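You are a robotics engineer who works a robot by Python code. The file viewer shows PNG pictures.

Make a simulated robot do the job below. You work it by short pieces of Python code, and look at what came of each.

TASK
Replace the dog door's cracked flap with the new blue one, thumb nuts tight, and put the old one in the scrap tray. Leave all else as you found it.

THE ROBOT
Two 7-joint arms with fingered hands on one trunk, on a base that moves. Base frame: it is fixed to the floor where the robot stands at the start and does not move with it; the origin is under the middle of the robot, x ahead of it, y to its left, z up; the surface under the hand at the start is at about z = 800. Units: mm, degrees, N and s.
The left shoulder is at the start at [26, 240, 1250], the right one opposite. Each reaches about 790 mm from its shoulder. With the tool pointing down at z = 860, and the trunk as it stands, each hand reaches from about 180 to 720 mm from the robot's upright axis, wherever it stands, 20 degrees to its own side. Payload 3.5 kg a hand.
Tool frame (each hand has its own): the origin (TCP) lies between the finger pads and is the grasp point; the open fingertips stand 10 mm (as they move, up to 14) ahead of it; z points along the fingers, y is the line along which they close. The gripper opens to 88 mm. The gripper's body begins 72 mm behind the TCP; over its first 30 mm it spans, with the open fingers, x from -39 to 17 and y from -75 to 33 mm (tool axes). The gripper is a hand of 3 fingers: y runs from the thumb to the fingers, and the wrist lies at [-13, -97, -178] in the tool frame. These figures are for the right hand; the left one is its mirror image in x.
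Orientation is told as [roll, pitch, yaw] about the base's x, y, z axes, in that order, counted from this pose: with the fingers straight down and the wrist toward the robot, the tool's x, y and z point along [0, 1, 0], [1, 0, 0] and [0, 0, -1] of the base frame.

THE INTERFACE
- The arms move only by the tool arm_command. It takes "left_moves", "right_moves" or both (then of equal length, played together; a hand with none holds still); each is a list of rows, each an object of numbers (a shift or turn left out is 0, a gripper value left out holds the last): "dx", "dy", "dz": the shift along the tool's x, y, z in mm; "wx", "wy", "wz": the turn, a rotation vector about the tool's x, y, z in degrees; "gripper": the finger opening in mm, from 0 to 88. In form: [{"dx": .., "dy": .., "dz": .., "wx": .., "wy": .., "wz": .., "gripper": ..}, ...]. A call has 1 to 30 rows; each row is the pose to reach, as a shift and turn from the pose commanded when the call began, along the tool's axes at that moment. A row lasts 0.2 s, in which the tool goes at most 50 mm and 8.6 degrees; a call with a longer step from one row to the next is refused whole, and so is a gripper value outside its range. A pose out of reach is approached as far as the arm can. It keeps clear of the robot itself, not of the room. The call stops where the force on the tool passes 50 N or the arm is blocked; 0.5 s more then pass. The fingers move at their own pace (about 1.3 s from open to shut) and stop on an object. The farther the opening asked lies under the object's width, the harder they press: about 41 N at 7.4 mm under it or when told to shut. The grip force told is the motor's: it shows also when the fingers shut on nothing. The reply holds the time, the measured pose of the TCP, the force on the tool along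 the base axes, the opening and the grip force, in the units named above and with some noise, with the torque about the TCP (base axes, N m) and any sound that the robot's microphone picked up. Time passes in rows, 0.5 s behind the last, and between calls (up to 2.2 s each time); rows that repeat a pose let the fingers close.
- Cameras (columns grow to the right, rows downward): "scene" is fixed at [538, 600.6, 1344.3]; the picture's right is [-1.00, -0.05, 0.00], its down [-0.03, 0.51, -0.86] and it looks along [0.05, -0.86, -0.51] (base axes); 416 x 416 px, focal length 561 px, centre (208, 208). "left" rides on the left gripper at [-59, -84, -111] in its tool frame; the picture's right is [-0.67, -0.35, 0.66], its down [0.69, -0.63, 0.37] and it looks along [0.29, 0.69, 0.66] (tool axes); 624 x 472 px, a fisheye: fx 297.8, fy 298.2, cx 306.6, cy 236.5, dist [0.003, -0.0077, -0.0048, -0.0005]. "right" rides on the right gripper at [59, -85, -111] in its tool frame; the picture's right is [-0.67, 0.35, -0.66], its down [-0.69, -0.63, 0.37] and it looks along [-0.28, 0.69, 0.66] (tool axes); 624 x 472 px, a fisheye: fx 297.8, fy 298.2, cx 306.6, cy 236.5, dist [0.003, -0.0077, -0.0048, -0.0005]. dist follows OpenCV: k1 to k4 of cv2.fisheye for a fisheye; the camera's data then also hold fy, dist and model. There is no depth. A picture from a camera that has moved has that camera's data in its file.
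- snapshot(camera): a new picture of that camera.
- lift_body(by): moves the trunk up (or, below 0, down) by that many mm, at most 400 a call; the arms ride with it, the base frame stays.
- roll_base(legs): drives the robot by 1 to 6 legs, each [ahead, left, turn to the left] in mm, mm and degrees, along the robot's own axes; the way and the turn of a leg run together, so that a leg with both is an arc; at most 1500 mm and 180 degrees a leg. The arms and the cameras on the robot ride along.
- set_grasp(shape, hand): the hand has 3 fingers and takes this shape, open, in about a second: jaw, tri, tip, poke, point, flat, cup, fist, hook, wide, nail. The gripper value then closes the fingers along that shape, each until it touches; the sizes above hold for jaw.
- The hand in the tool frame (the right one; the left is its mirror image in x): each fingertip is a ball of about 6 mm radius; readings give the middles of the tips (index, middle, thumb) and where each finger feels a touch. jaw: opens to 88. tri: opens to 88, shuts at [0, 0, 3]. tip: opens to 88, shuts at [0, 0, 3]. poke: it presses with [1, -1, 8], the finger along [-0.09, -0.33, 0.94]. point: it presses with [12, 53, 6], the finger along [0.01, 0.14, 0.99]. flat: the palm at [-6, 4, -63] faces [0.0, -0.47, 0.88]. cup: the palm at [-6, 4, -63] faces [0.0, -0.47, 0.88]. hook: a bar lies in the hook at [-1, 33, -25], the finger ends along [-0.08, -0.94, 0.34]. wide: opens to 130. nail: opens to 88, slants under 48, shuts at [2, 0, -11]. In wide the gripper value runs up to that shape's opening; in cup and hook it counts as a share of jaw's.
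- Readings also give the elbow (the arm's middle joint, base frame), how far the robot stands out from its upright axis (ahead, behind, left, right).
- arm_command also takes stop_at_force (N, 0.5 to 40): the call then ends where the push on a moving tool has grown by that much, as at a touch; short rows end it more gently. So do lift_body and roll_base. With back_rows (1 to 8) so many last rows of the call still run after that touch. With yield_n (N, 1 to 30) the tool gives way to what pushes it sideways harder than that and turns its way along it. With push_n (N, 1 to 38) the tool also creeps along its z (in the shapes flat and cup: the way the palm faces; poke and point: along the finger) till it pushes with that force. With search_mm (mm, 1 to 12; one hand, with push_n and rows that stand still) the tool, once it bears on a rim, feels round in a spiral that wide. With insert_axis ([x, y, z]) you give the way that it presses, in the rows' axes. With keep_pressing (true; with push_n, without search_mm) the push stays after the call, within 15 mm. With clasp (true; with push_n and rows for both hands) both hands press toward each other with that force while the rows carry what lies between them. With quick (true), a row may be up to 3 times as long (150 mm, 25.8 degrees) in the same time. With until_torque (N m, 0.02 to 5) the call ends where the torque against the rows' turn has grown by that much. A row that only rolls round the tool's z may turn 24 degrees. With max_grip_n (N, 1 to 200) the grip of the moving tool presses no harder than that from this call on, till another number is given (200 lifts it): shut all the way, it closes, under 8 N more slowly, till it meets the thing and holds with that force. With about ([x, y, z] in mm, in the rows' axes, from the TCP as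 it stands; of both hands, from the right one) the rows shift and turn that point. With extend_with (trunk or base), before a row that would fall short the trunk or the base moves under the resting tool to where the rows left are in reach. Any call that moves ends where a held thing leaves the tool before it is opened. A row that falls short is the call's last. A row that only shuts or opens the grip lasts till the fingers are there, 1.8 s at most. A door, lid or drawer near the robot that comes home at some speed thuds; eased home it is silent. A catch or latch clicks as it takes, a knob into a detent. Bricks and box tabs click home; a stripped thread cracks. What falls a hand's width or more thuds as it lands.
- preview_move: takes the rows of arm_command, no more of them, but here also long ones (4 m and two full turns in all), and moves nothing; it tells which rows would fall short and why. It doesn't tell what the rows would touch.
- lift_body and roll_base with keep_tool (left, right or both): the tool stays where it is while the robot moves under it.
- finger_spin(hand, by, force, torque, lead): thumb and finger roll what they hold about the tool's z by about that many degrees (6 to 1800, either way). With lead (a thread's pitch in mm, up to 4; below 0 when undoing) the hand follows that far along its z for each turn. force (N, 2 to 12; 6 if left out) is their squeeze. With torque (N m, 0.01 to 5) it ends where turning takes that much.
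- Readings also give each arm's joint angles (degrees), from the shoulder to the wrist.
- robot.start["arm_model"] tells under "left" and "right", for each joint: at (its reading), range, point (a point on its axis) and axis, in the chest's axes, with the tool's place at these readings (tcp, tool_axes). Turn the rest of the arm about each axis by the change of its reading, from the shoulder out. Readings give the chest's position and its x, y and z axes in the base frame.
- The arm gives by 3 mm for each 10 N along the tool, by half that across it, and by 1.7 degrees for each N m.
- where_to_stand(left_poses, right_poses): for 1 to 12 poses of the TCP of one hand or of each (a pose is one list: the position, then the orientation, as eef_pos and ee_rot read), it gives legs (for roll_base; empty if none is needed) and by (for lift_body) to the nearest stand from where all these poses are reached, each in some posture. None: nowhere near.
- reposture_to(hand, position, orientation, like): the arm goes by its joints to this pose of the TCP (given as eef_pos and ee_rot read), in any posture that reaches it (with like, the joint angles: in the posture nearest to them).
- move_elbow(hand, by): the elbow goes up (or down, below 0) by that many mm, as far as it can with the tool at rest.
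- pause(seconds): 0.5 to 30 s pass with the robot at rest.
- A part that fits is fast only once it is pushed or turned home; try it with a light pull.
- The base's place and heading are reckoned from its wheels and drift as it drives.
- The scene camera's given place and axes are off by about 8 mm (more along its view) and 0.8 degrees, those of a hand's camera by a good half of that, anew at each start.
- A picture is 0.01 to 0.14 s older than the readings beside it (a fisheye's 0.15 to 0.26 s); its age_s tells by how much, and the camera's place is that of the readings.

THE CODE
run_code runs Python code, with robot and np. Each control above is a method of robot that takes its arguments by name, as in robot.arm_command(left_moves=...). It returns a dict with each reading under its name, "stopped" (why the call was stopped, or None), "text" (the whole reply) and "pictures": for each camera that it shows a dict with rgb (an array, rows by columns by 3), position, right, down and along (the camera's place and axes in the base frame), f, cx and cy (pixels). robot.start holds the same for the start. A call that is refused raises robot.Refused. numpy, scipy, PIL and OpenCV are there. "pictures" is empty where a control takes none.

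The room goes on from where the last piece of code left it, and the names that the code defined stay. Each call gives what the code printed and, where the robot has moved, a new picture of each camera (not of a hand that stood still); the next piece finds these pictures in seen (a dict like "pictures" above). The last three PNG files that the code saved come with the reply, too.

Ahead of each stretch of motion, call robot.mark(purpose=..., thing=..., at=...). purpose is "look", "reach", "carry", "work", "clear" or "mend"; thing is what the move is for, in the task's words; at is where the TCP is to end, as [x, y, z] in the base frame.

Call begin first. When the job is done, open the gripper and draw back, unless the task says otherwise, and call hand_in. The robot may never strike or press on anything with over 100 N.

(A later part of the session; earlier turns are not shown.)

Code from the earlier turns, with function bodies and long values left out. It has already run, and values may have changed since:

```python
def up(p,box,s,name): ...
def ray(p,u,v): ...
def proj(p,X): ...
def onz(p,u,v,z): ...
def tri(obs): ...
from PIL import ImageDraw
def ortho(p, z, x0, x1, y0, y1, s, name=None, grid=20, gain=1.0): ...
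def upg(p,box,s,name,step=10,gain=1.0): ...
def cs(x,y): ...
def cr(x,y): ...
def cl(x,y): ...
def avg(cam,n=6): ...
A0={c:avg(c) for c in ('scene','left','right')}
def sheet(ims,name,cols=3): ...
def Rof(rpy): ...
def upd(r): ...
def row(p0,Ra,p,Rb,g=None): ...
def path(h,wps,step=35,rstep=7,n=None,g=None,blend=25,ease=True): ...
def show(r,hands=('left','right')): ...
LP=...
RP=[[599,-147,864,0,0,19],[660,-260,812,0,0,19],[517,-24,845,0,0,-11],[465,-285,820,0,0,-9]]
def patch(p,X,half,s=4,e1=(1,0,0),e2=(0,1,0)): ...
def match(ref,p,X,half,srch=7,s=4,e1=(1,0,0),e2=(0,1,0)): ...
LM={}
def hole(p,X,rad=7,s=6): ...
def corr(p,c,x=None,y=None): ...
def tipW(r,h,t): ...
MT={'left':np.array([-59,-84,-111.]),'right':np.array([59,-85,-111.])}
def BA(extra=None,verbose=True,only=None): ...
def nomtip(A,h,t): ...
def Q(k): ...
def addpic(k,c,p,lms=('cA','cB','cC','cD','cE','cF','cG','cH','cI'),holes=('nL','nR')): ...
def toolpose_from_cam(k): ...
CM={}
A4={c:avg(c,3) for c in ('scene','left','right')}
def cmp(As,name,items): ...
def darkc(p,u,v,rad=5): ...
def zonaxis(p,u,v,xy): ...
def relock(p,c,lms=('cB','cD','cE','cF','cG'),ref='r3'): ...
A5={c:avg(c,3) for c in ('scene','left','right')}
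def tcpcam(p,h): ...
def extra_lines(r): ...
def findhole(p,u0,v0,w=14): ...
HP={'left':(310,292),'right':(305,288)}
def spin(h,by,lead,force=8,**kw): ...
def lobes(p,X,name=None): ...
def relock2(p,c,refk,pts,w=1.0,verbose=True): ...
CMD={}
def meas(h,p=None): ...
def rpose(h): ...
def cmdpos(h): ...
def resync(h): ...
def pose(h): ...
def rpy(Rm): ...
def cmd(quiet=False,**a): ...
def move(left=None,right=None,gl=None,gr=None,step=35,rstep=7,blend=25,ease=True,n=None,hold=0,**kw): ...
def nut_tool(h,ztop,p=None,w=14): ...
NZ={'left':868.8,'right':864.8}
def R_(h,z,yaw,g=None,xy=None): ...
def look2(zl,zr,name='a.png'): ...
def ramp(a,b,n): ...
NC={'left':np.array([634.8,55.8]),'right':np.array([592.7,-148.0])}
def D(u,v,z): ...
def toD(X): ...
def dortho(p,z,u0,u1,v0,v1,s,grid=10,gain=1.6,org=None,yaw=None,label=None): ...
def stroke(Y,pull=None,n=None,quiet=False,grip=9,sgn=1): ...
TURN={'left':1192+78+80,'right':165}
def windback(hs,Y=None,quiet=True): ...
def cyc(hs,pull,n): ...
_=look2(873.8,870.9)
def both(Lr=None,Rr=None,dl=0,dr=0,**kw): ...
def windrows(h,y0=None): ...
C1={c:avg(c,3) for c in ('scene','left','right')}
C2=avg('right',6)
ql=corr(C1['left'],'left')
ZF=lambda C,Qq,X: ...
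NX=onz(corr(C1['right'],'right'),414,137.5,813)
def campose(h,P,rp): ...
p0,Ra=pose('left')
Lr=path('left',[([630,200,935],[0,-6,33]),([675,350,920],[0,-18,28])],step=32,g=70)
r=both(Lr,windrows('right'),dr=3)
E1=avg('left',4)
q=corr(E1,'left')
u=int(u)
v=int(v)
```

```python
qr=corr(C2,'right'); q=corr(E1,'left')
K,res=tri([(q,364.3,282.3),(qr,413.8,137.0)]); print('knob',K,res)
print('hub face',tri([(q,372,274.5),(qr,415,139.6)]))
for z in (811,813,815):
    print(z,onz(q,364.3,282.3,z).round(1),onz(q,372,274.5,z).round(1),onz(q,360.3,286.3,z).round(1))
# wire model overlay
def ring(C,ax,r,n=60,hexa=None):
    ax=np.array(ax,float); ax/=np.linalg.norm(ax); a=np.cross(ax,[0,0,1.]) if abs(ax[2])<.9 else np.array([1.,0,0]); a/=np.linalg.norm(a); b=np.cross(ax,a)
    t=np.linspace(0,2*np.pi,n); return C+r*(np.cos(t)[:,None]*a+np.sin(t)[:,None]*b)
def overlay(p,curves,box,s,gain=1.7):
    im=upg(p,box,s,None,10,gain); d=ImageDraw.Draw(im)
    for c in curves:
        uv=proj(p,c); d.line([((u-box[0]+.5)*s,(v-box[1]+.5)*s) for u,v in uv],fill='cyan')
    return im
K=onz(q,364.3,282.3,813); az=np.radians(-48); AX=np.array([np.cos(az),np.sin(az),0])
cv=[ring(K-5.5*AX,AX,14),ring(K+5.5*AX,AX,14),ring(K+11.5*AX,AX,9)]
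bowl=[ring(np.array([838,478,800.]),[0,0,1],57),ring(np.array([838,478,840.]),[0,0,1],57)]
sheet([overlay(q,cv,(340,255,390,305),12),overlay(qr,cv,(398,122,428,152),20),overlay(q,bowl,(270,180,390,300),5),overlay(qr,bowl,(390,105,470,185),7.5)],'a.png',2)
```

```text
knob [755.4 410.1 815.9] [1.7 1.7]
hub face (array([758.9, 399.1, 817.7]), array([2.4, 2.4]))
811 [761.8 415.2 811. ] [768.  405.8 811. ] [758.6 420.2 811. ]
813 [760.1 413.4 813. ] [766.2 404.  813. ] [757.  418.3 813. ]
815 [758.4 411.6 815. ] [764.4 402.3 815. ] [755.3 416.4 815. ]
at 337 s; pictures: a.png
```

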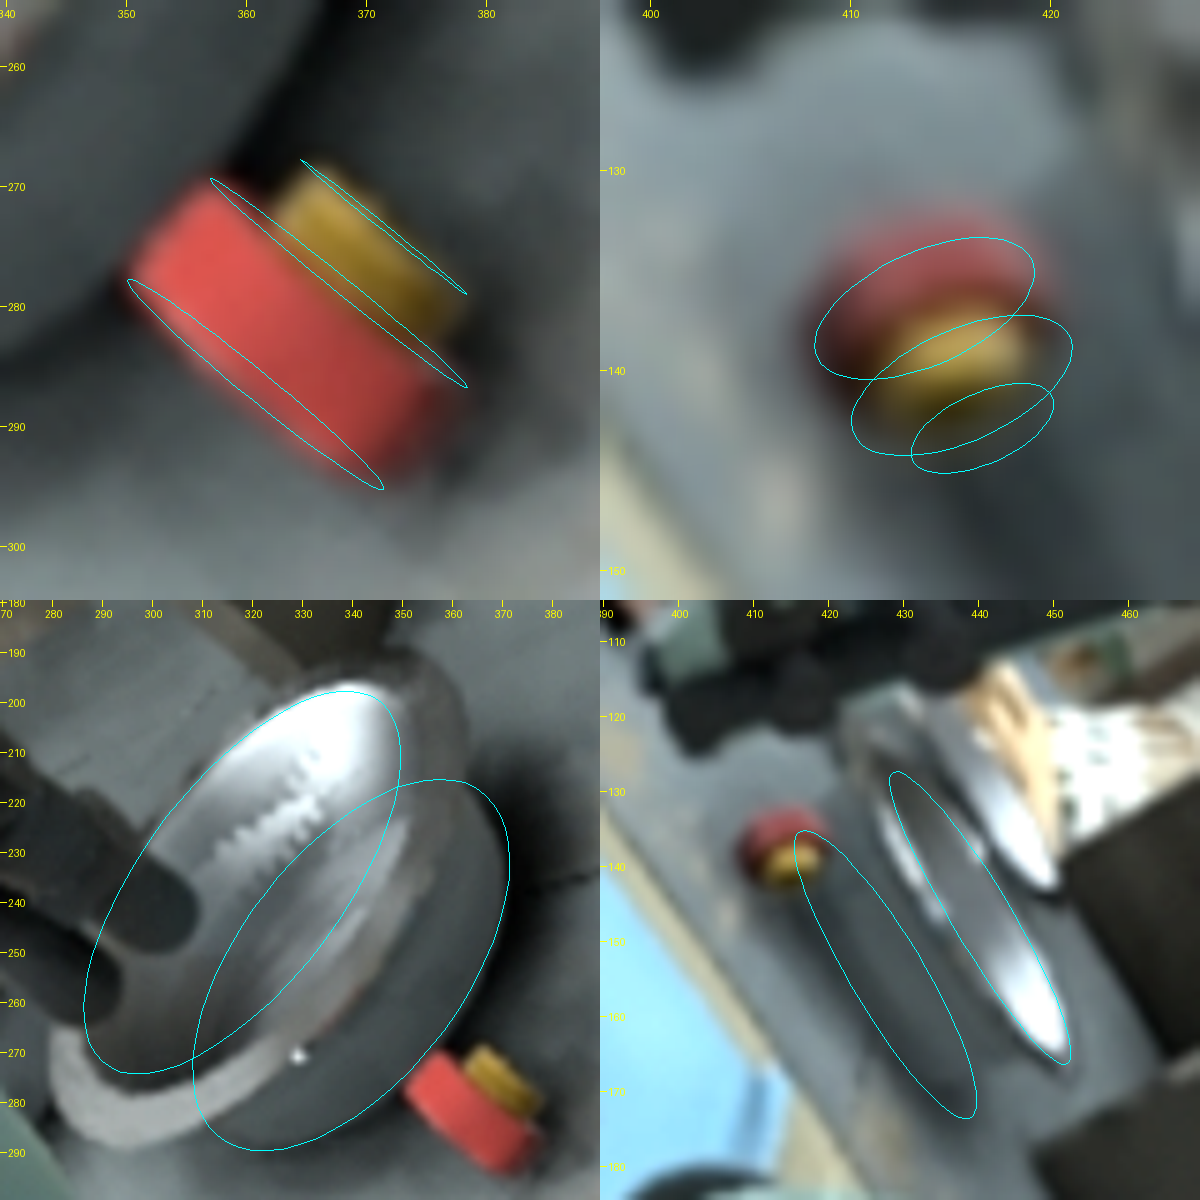

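```python
upg(E1,(130,300,380,472),5,'a.png',20,1.8)
upg(C2,(300,0,470,120),7,'b.png',10,1.5)
upg(A0['left'],(110,280,260,472),6,'c.png',10,1.8)
```

```text
at 337 s; pictures: a.png, b.png, c.png
```

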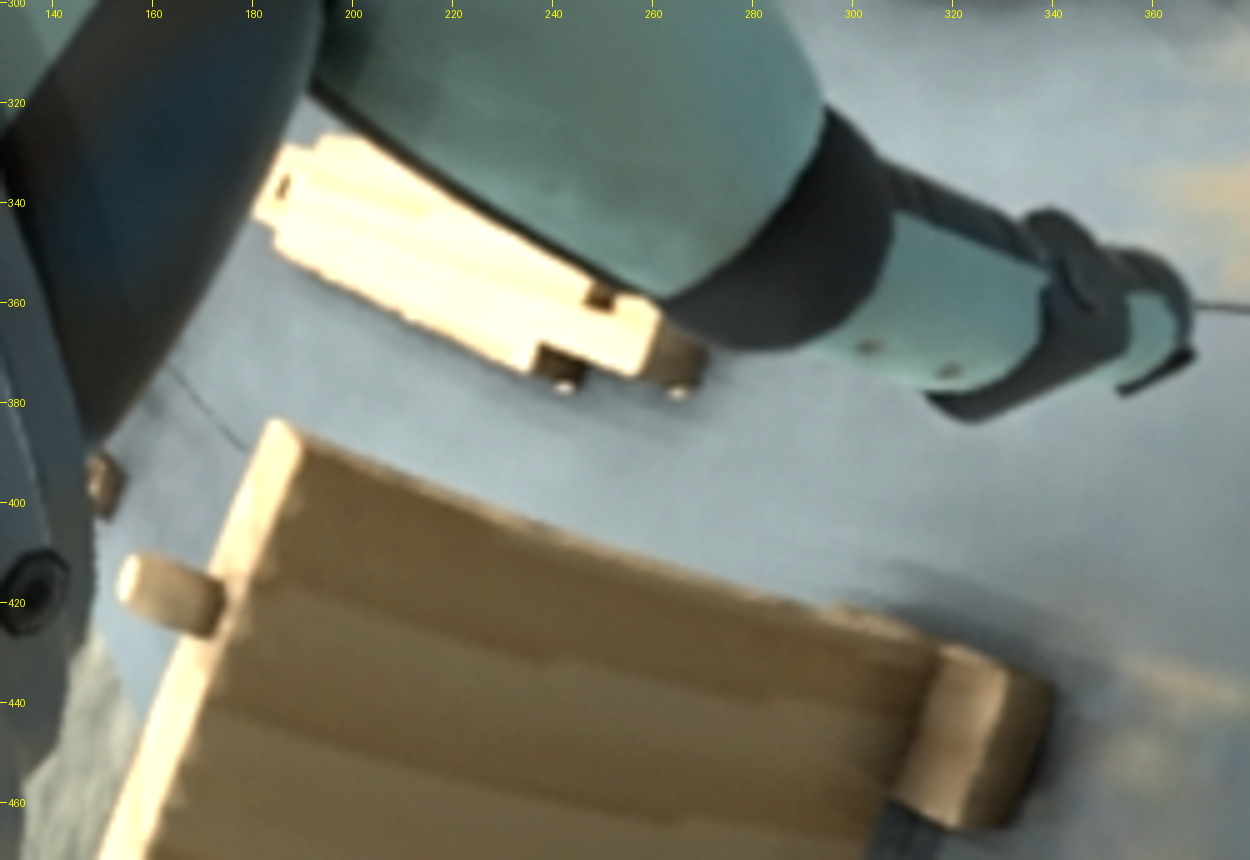

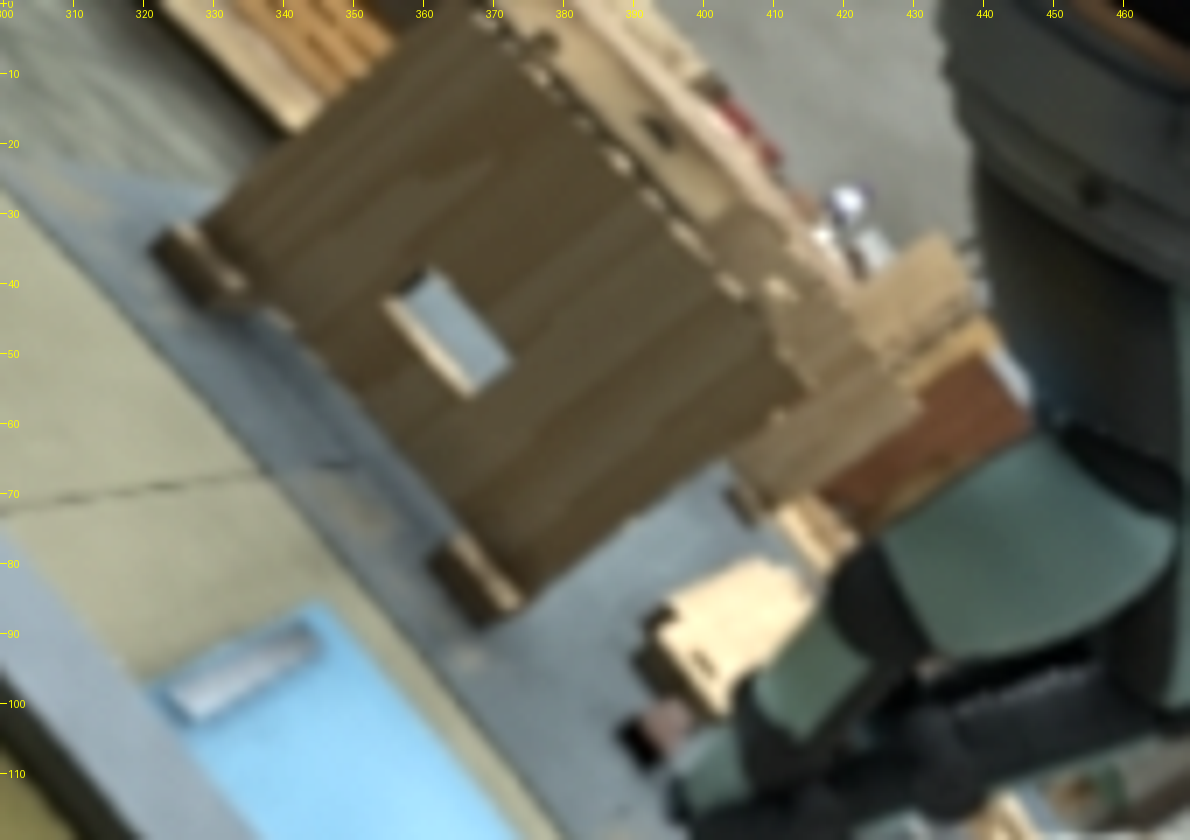

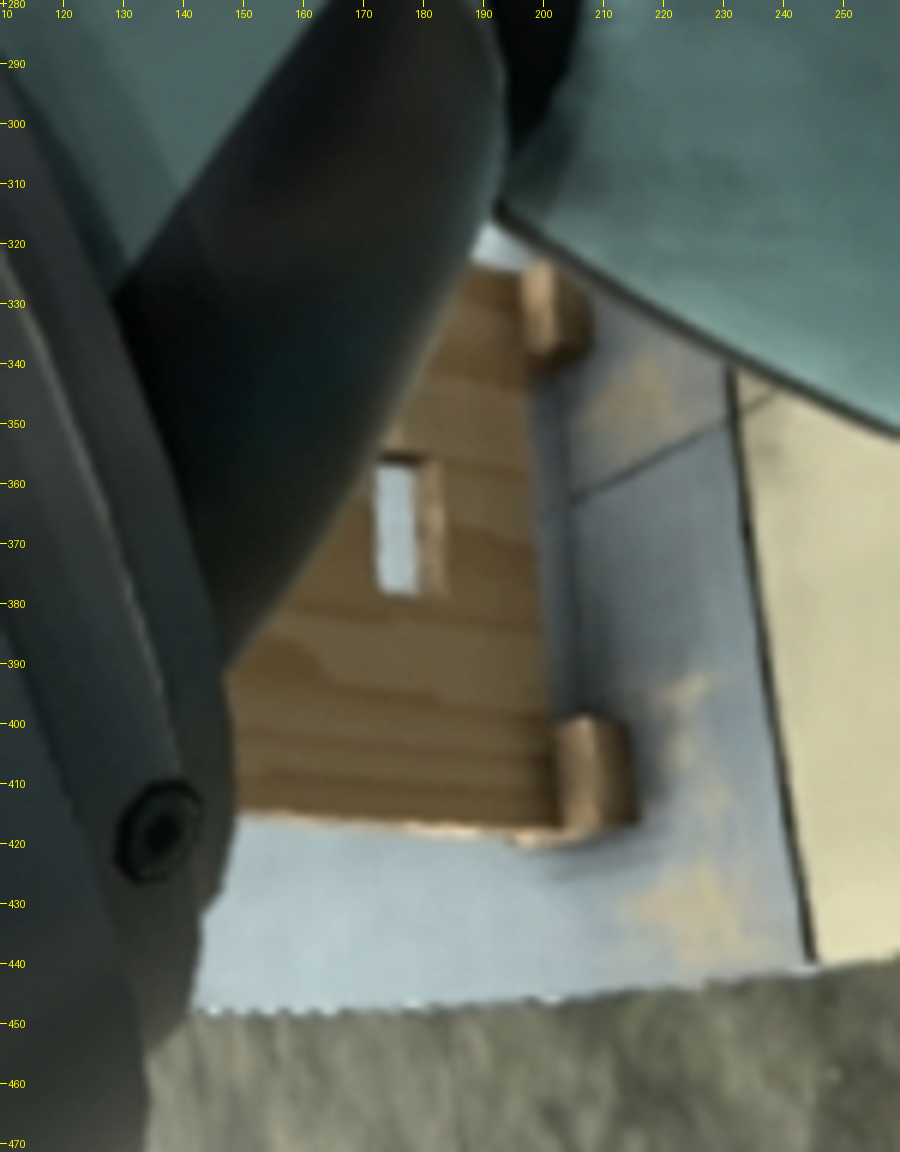

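```python
print('top corner',tri([(q,189,386),(qr,413,54)]),'bottom',tri([(q,317,429),(qr,374,84)]),onz(q,340,437,800),onz(corr(A0['left'],'left'),216,417,800))
p0,Ra=pose('left')
az=np.radians(-54); AX=np.array([np.cos(az),np.sin(az),0]); RD=np.array([-AX[1],AX[0],0]); K=np.array([759,412.3,814])
def tcp_for(tipW_,rp,tipT): return np.array(tipW_)-Rof(rp)@np.array(tipT)
for rp in ([0,-22,32],[0,-25,32],[-8,-22,32]):
    Pa=tcp_for(K-22*AX+3*RD+[0,0,7],rp,[-5,6,3]); Pb=tcp_for(K+2*AX+3*RD+[0,0,11],rp,[-5,6,3])
    print(rp,Pa.round(),'wrist',(Pa+Rof(rp)@[13,-97,-178]).round(),'thumb',(Pa+Rof(rp)@[0,-7,3]).round())
    print(robot.preview_move(left_moves=[row(p0,Ra,Pa,Rof(rp)),row(p0,Ra,Pb,Rof(rp))])['text'][:250])
for pit in (0,-5,-10):
    print(pit,robot.preview_move(left_moves=[row(p0,Ra,[772,394.5,815],Rof([0,pit,15]))])['text'].split('\n')[0][:250])
```

```text
top corner (array([613.7, 468.7, 926.8]), array([4.2, 4.2])) bottom (array([611.1, 443.8, 814.1]), array([3., 3.])) [609.86192551 427.69016083 800.        ] [443.30673956 464.1882365  800.        ]
[0, -22, 32] [740. 433. 822.] wrist [600. 361. 950.] thumb [736. 430. 816.]
every row is in reach
left fingertips at the last pose, as now bent (base frame): [[788.0, 429.0, 837.0], [780.0, 441.0, 837.0], [720.0, 393.0, 807.0]]
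[0, -25, 32] [740. 433. 821.] wrist [595. 357. 942.] thumb [736. 430. 816.]
every row is in reach
left fingertips at the last pose, as now bent (base frame): [[787.0, 429.0, 838.0], [780.0, 441.0, 838.0], [721.0, 393.0, 805.0]]
[-8, -22, 32] [740. 433. 821.] wrist [589. 383. 946.] thumb [736. 430. 815.]
every row is in reach
left fingertips at the last pose, as now bent (base frame): [[788.0, 429.0, 837.0], [781.0, 441.0, 835.0], [720.0, 393.0, 806.0]]
0 left hand would fall short: row 1 (row 1: the arm is stretched; short by 42.0 mm and 6.0 degrees; the last pose is in reach with the trunk moved by -150.0 mm; with extend_with the robot looks for a place from which the rows are in reach)
-5 left hand would fall short: row 1 (row 1: the arm is stretched; short by 33.0 mm and 4.0 degrees; the last pose is in reach with the trunk moved by -150.0 mm; with extend_with the robot looks for a place from which the rows are in reach)
-10 left hand would fall short: row 1 (row 1: the arm is stretched; short by 25.0 mm and 3.0 degrees; the last pose is in reach with the trunk moved by -150.0 mm; with extend_with the robot looks for a place from which the rows are in reach)
at 337 s; pictures: scene
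```

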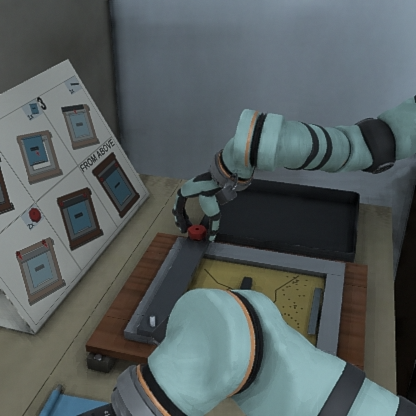

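```python
rp=[0,-23,32]
Pa=tcp_for(K-24*AX+3*RD+[0,0,7],rp,[-5,6,3])
robot.mark(purpose='mend',thing='left thumb nut',at=Pa.round().tolist())
r=move(left=[(Pa+[-8,-3,55],rp),(Pa+[0,0,24],rp)],gl=1,step=20,blend=15,hold=1); print(r['left_fingertips'],r['left_elbow'],r['left_joint angles'])
E2=avg('left',4); q2=corr(E2,'left')
cv=[ring(K-5.5*AX,AX,14),ring(K+5.5*AX,AX,14),ring(K+11.5*AX,AX,9)]
u,v=proj(q2,K); u=int(u);v=int(v)
overlay(q2,cv,(u-60,v-60,u+60,v+60),8).save('a.png')
```

```text
t 339.3 stopped: None
  left [735.6, 434.4, 843.5] [0.0, -22.6, 32.0] F [0.0, 0.2, -0.2] T [0.01, -0.01, -0.01] open 1.0 grip 0.1
[[-5.0, 2.5, 3.9], [9.3, 3.7, 2.8], [0.5, -11.6, 1.7]] [309.0, 366.0, 1018.8] [57.7, 38.2, -32.1, 44.0, 16.5, -50.3, 76.3]
at 339 s; pictures: scene, left, a.png
```

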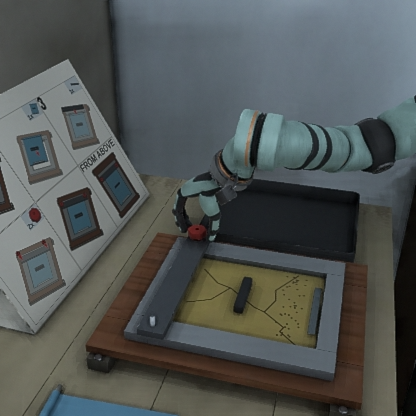

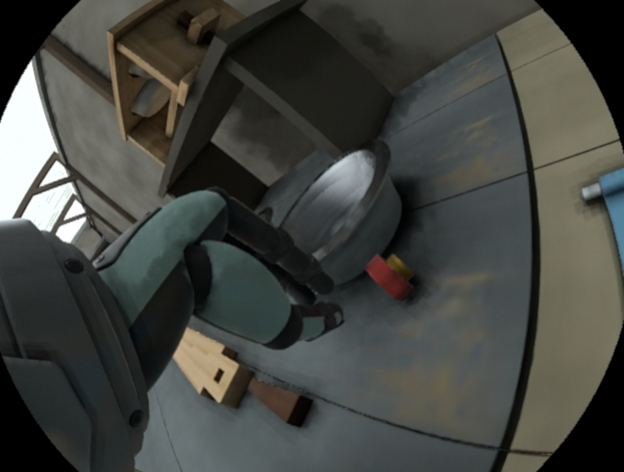

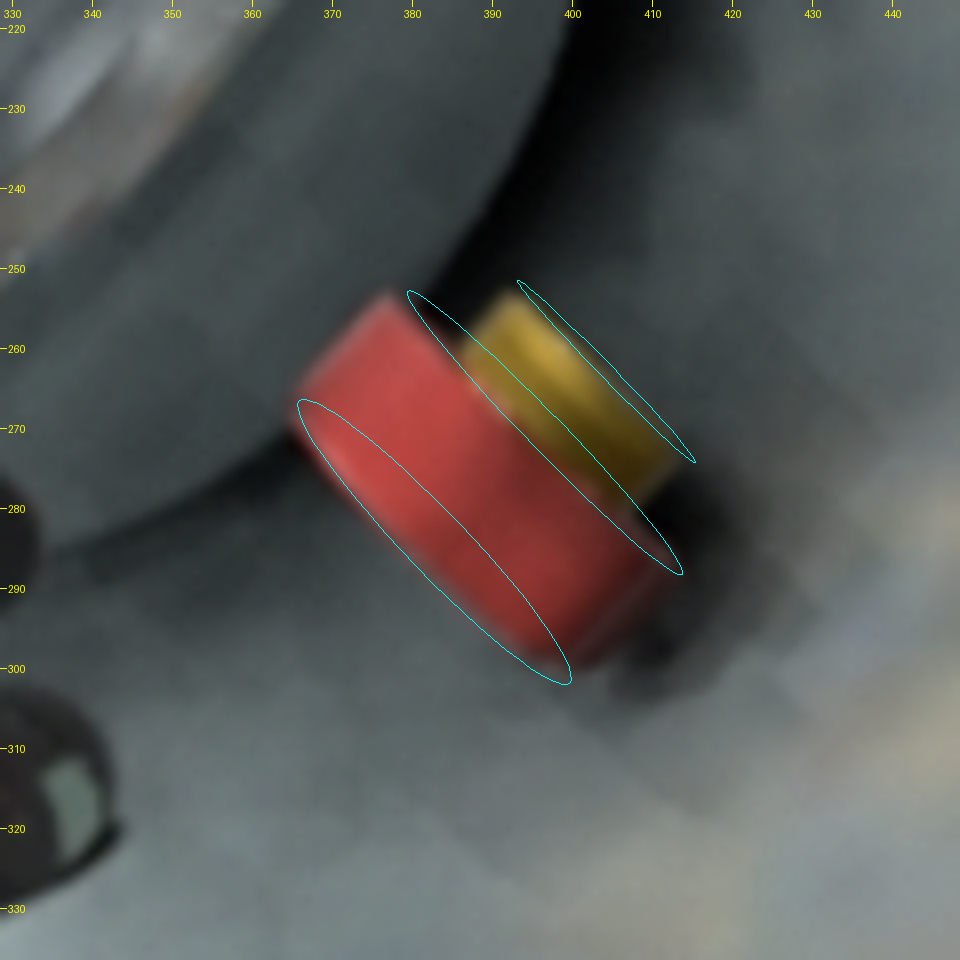

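```python
tI=[-5,2.5,3.9]; K=K-0.7*AX
P1=tcp_for(K-20*AX+2.5*RD+[0,0,7],rp,tI); P2=tcp_for(K-11*AX+2.5*RD+[0,0,7],rp,tI); P3=tcp_for(K+2*AX+2.5*RD+[0,0,11],rp,tI)
p0,Ra=pose('left'); Rr_=Rof(rp)
pts=[p0+(P1-p0)*s for s in (.3,.65,.9,1)]+[P1+(P2-P1)*s for s in (.4,.75,1)]+[P2+(P3-P2)*s for s in np.arange(1,8)/7]
r=cmd(left_moves=[row(p0,Ra,p,Rr_) for p in pts]+[row(p0,Ra,P3,Rr_)],stop_at_force=5)
E3=avg('left',4); q3=corr(E3,'left'); u,v=proj(q3,K+20*AX); u=int(u);v=int(v)
upg(E3,(u-60,v-60,u+60,v+60),8,'a.png',10,1.7)
```

```text
t 343.1 stopped: None
  left [756.0, 414.2, 825.9] [0.0, -22.5, 32.0] F [0.6, 0.4, 0.0] T [0.01, 0.01, -0.01] open 0.0 grip 9.1
at 343 s; pictures: scene, left, a.png
```

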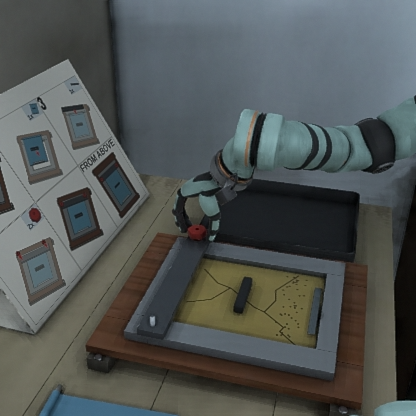

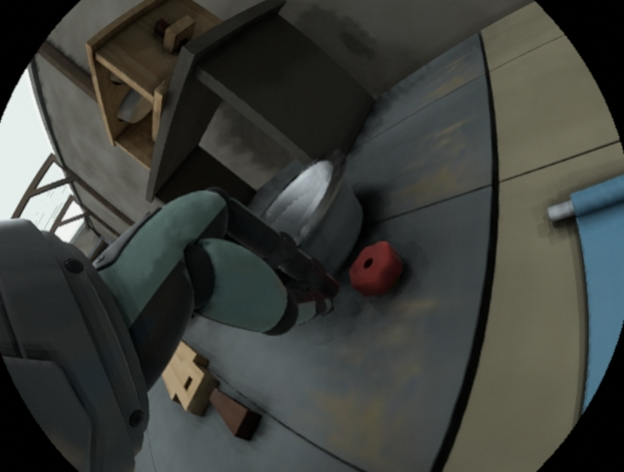

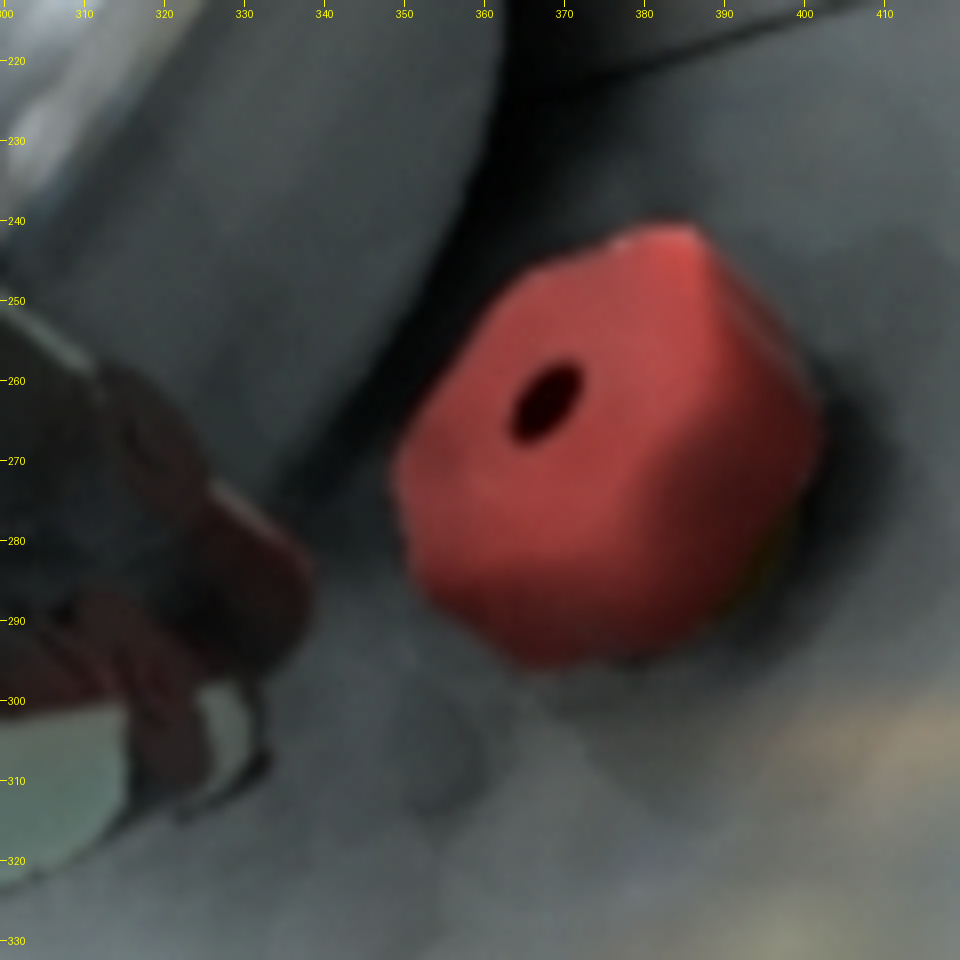

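```python
NLx=onz(q3,*darkc(E3,367.8,263,8),817.5); print('left nut now',NLx.round(1))
ortho(q3,817.5,NLx[0]-25,NLx[0]+25,NLx[1]-25,NLx[1]+25,10,'a.png',10,1.7)
def strokerows(h,y0,y1,pl=0,n=None,pitch=1.0,g=0):
    n=n or int(np.ceil(abs(y1-y0)/6.2)); z=NZ[h]; dz=pitch*(y1-y0)/360
    rows=[R_(h,z,y0,g)]*3+[R_(h,z+(dz+pl)*(y-y0)/(y1-y0),y) for y in ramp(y0,y1,n)]; rows+=[rows[-1]]*2
    NZ[h]+=dz; TURN[h]+=y1-y0; return rows
robot.mark(purpose='work',thing='right thumb nut',at=[592.7,-148,872])
Lr=path('left',[(P3+[-6,-3,45],rp),([690,300,905],[0,-12,15]),([640,190,915],[0,0,-11.6])],step=22,blend=25,g=60)
for w in Lr[:4]: w['gripper']=1.0
r=both(Lr,strokerows('right',-34,86),max_grip_n=8)
r=cyc(['right'],{},5)
```

```text
left nut now [772.1 388.7 817.5]
t 348.5 stopped: None
  left [638.7, 188.8, 914.8] [0.1, 0.4, -11.5] F [0.01, 0.4, 0.07] T [-0.03, 0.0, -0.02] open 60.9 grip 0.0
  right [592.6, -148.7, 870.2] [0.6, -0.5, 86.3] F [1.05, -0.63, 1.79] T [0.01, -0.01, 0.0] open 24.1 grip 5.5
  | right_touch: [[4.6, 13.7, 2.9], [-7.0, 13.2, 2.8], [0.7, -13.5, 3.0]]
t358.7 None
   right turns 1.69 pos [593.3, -149.6, 869.1] F [2.62, -0.25, 0.1] Tz -0.06 open 23.0 hole [307.5 287.8]
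t369.1 None
   right turns 2.02 pos [592.9, -148.9, 869.8] F [0.38, -1.48, 0.8] Tz -0.03 open 22.2 hole [306.5 286.9]
t379.4 None
   right turns 2.36 pos [592.5, -148.3, 871.2] F [-2.26, 1.13, 0.14] Tz -0.01 open 22.5 hole [306.9 289.2]
t389.8 None
   right turns 2.69 pos [592.8, -148.6, 872.3] F [0.16, -0.18, -0.26] Tz -0.06 open 21.1 hole [306.6 287.7]
t399.7 None
   right turns 3.02 pos [593.2, -149.7, 871.7] F [0.48, -0.41, 0.23] Tz -0.03 open 24.7 hole [307.7 288. ]
at 400 s; pictures: scene, right, left, a.png
```

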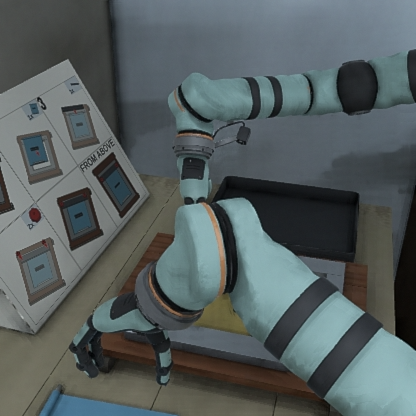

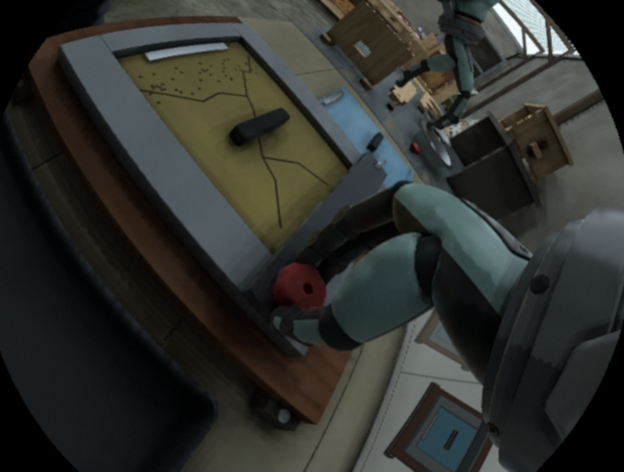

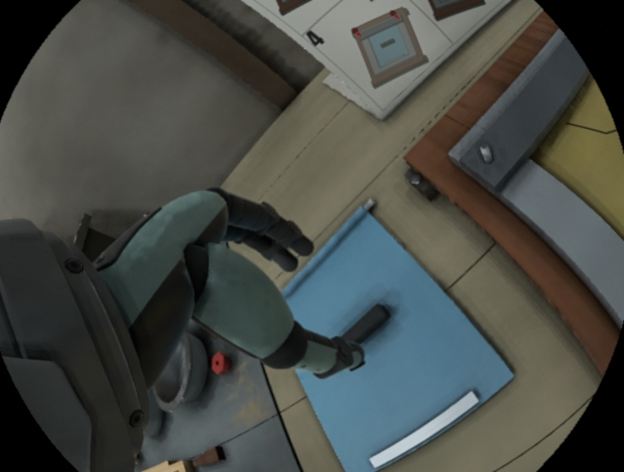

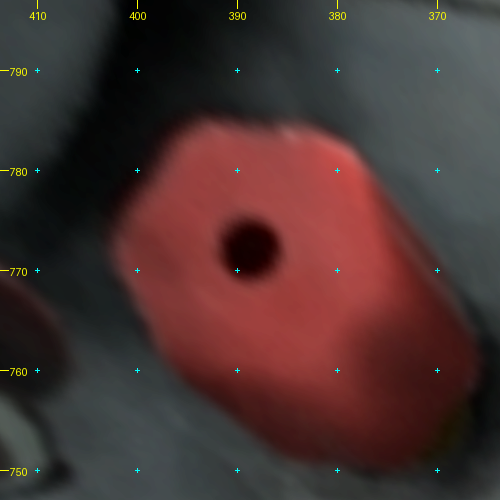

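```python
def toolview(h,ztool,p=None,half=25,s=10,gain=1.8):
    p=p or avg(h,3); P,Rt=tcpcam(p,h); yaw=rpy(Rt)[2]
    return dortho(corr(p,h),P[2]-ztool,-half,half,-half,half,s,10,gain,org=P[:2],yaw=yaw)
v0=toolview('right',-3.5)
r=cyc(['right'],{'right':2.5},1)
v1=toolview('right',-3.5); sheet([v0,v1],'a.png',2); print(r['right_fingertips'],r['right_touch'])
```

```text
t409.9 None
   right turns 3.36 pos [591.9, -149.0, 873.0] F [-0.27, -0.43, -2.78] Tz -0.03 open 24.5 hole [305.8 287.5]
[[5.7, 17.9, 3.0], [-10.6, 16.5, 3.0], [1.0, -17.9, 1.6]] [[4.1, 13.2, 3.3], [-6.6, 12.5, 3.4], [0.5, -14.3, 2.4]]
at 410 s; pictures: scene, a.png
```

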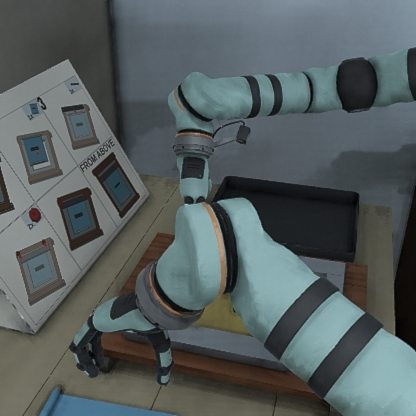

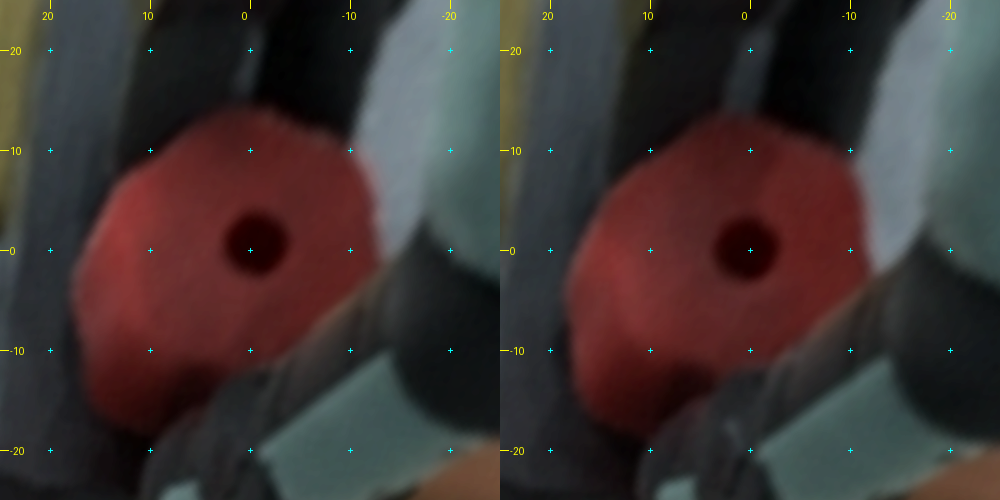

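```python
r=cyc(['right'],{'right':2.5},4); print(r['right_fingertips'],r.get('right_touch'))
toolview('right',-3.5).save('a.png')
```

```text
t420.2 None
   right turns 3.69 pos [593.9, -149.6, 873.5] F [-1.55, 0.15, -4.61] Tz -0.03 open 22.5 hole [305.6 287.7]
t431.1 None
   right turns 4.03 pos [592.7, -148.6, 875.1] F [-0.36, -0.44, -0.13] Tz -0.02 open 23.2 hole [307.5 288.9]
[[4.5, 17.1, 3.4], [-9.7, 17.1, 2.9], [-0.4, -18.4, 2.5]] [[4.0, 14.1, 2.8], [-6.6, 12.3, 3.1], [-1.2, -14.0, 2.0]]
at 431 s; pictures: scene, a.png
```

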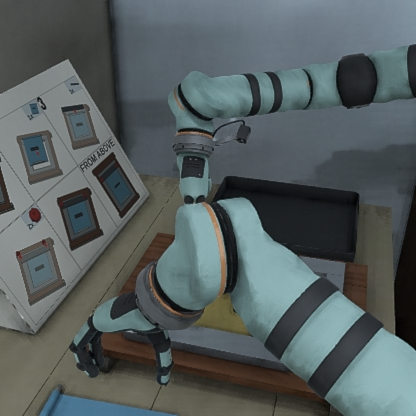

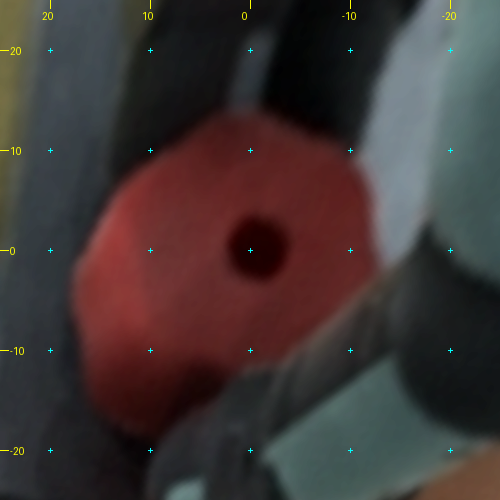

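```python
sheet([dortho(Q(k),800,-330,150,-420,-90,1.7,20,1.8,label=k) for k in ('r0','r1','r4','s0','l1','r6')],'a.png',3)
sheet([dortho(Q(k),832,-330,150,-420,-90,1.7,20,2.4,label=k) for k in ('r0','r1','r4','s0','l1','r6')],'b.png',3)
```

```text
at 431 s; pictures: a.png, b.png
```

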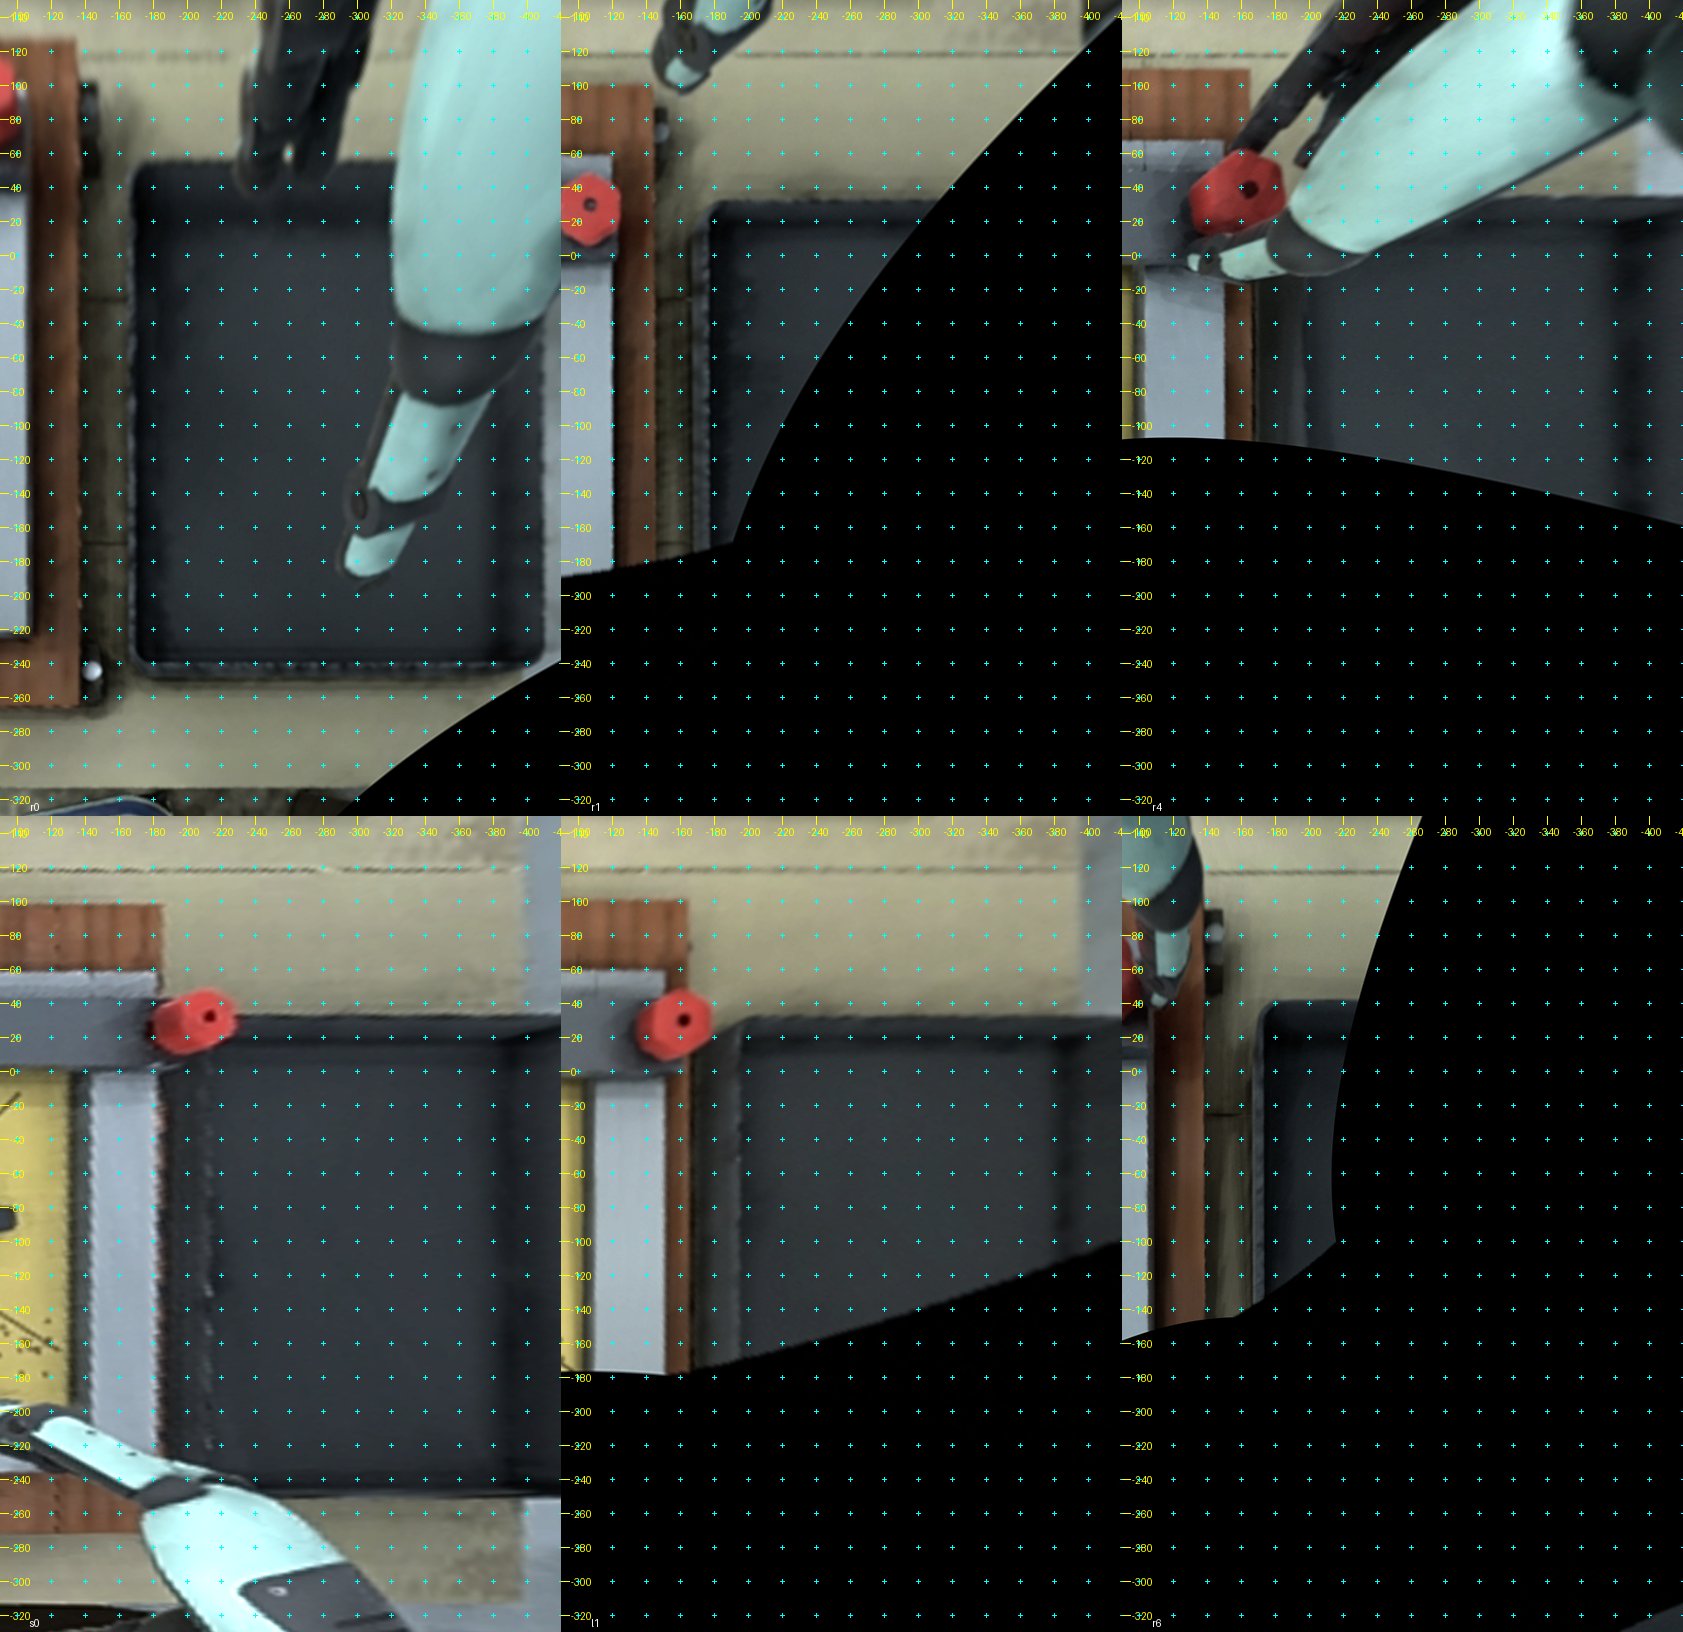

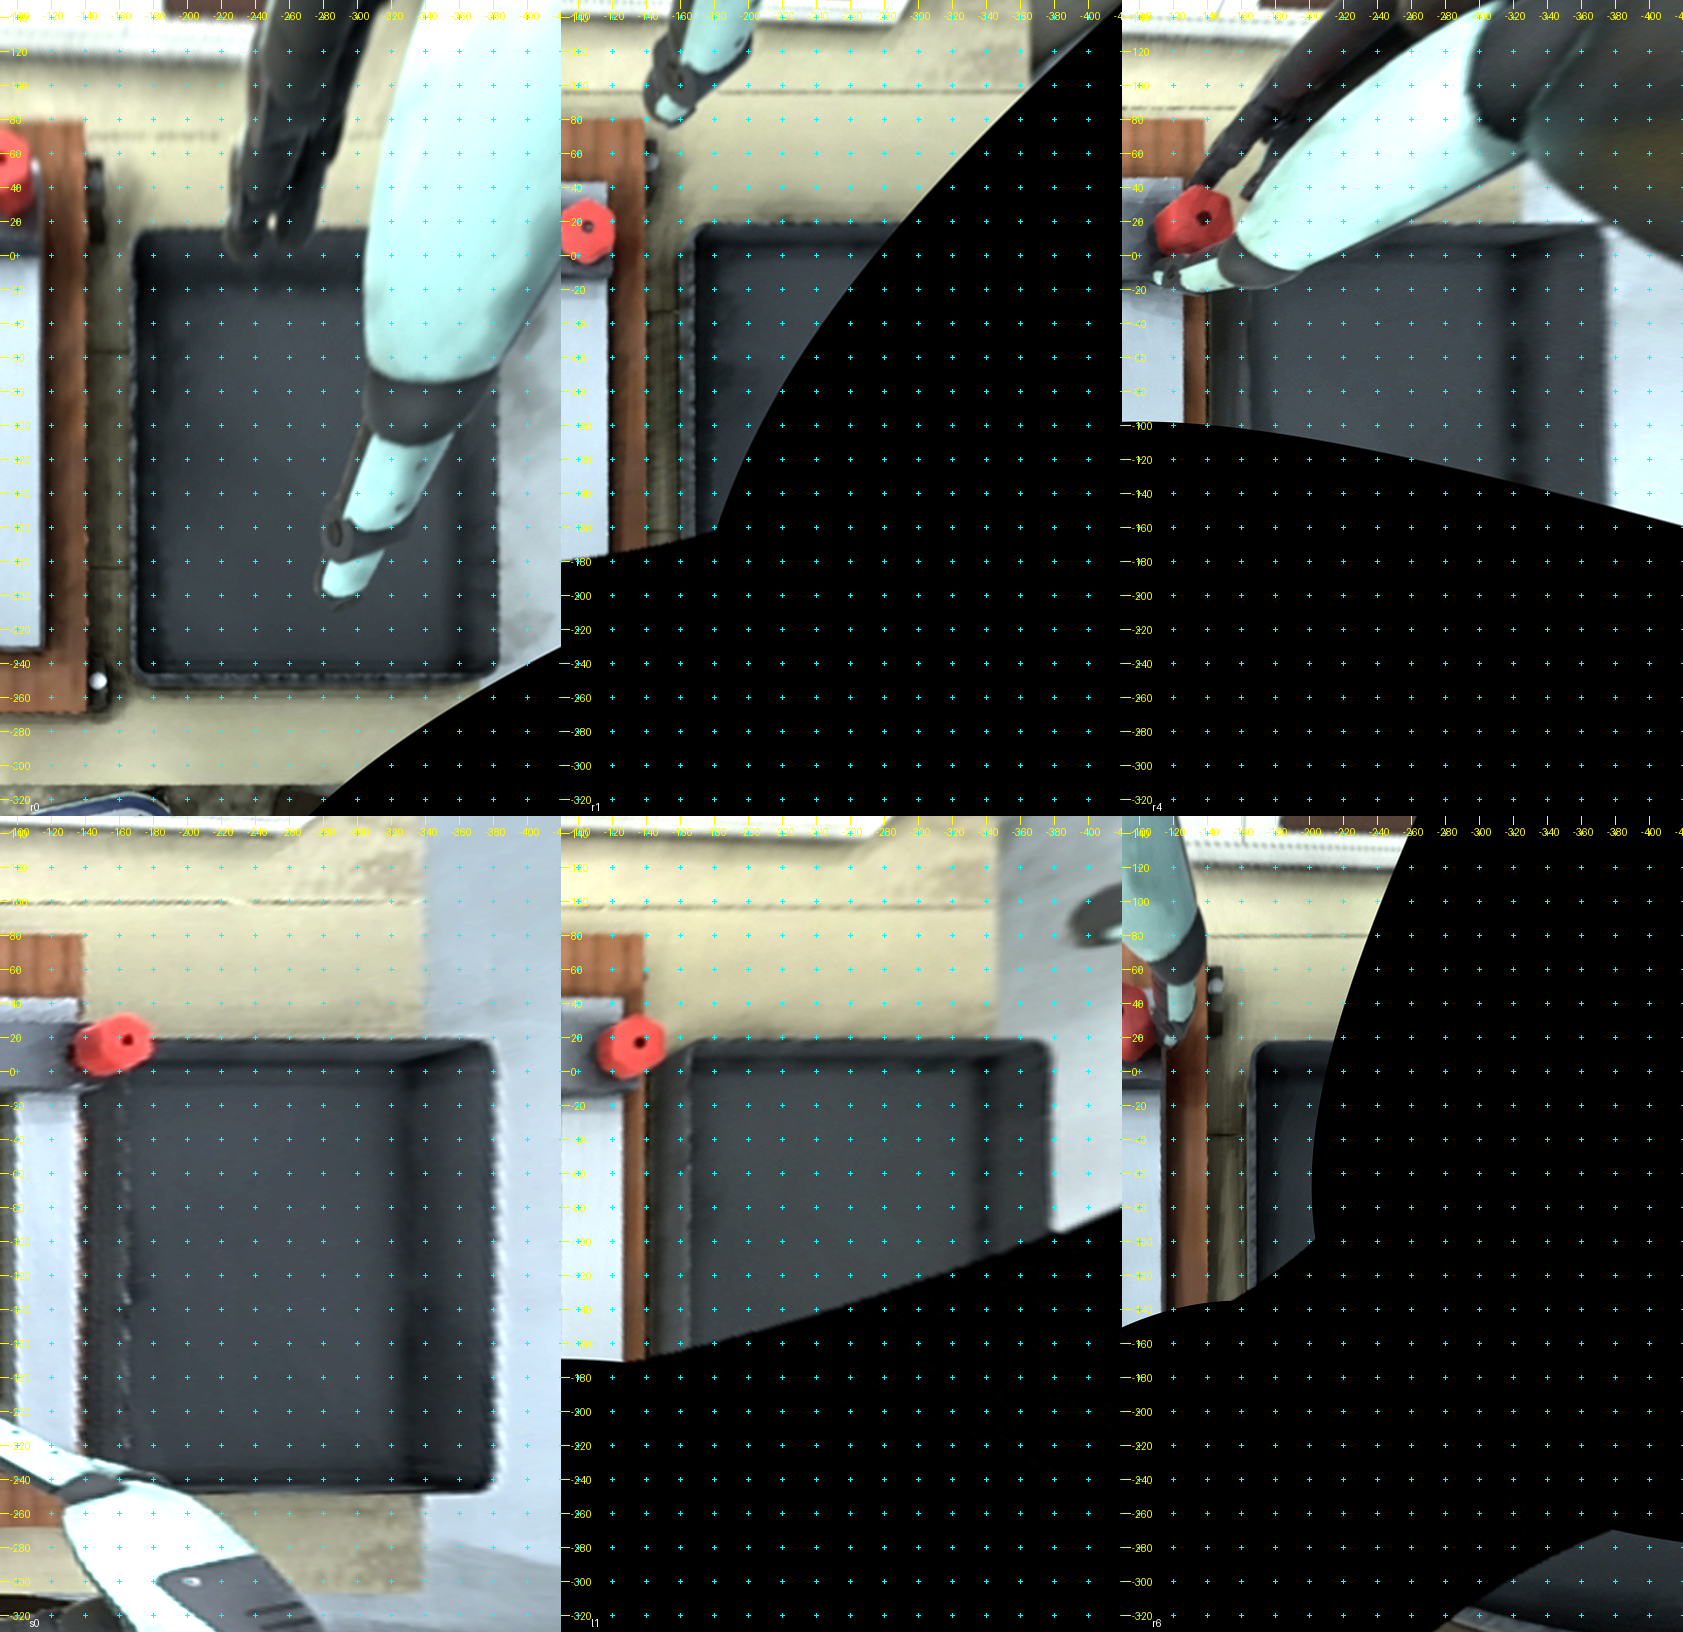

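```python
NRP=D(75,-225,0)[:2]; print(NRP)
robot.mark(purpose='carry',thing='right thumb nut',at=[NRP[0],NRP[1],814])
z0=pose('right')[0][2]
r=cmd(right_moves=[R_('right',z0+d,86) for d in (1.5,3.5,6,8.5,11,14,17)],max_grip_n=6)
print(r['right_fingertips'],findhole(avg('right',2),*HP['right']))
toolview('right',-3.5).save('a.png')
```

```text
[ 641.85687647 -281.60420587]
t 432.8 stopped: None
  right [592.6, -148.1, 892.5] [0.5, -0.5, 86.2] F [0.0, 1.2, -0.2] T [0.0, 0.02, 0.02] open 23.0 grip 5.7
  | right_touch: [[3.3, 14.0, 4.2], [-6.9, 12.7, 2.3], [-2.1, -14.0, 2.8]]
[[5.5, 16.3, 3.4], [-8.9, 17.1, 3.0], [0.1, -19.7, 2.5]] (np.float64(306.50706507024273), np.float64(288.7347386004876))
at 433 s; pictures: scene, right, a.png
```

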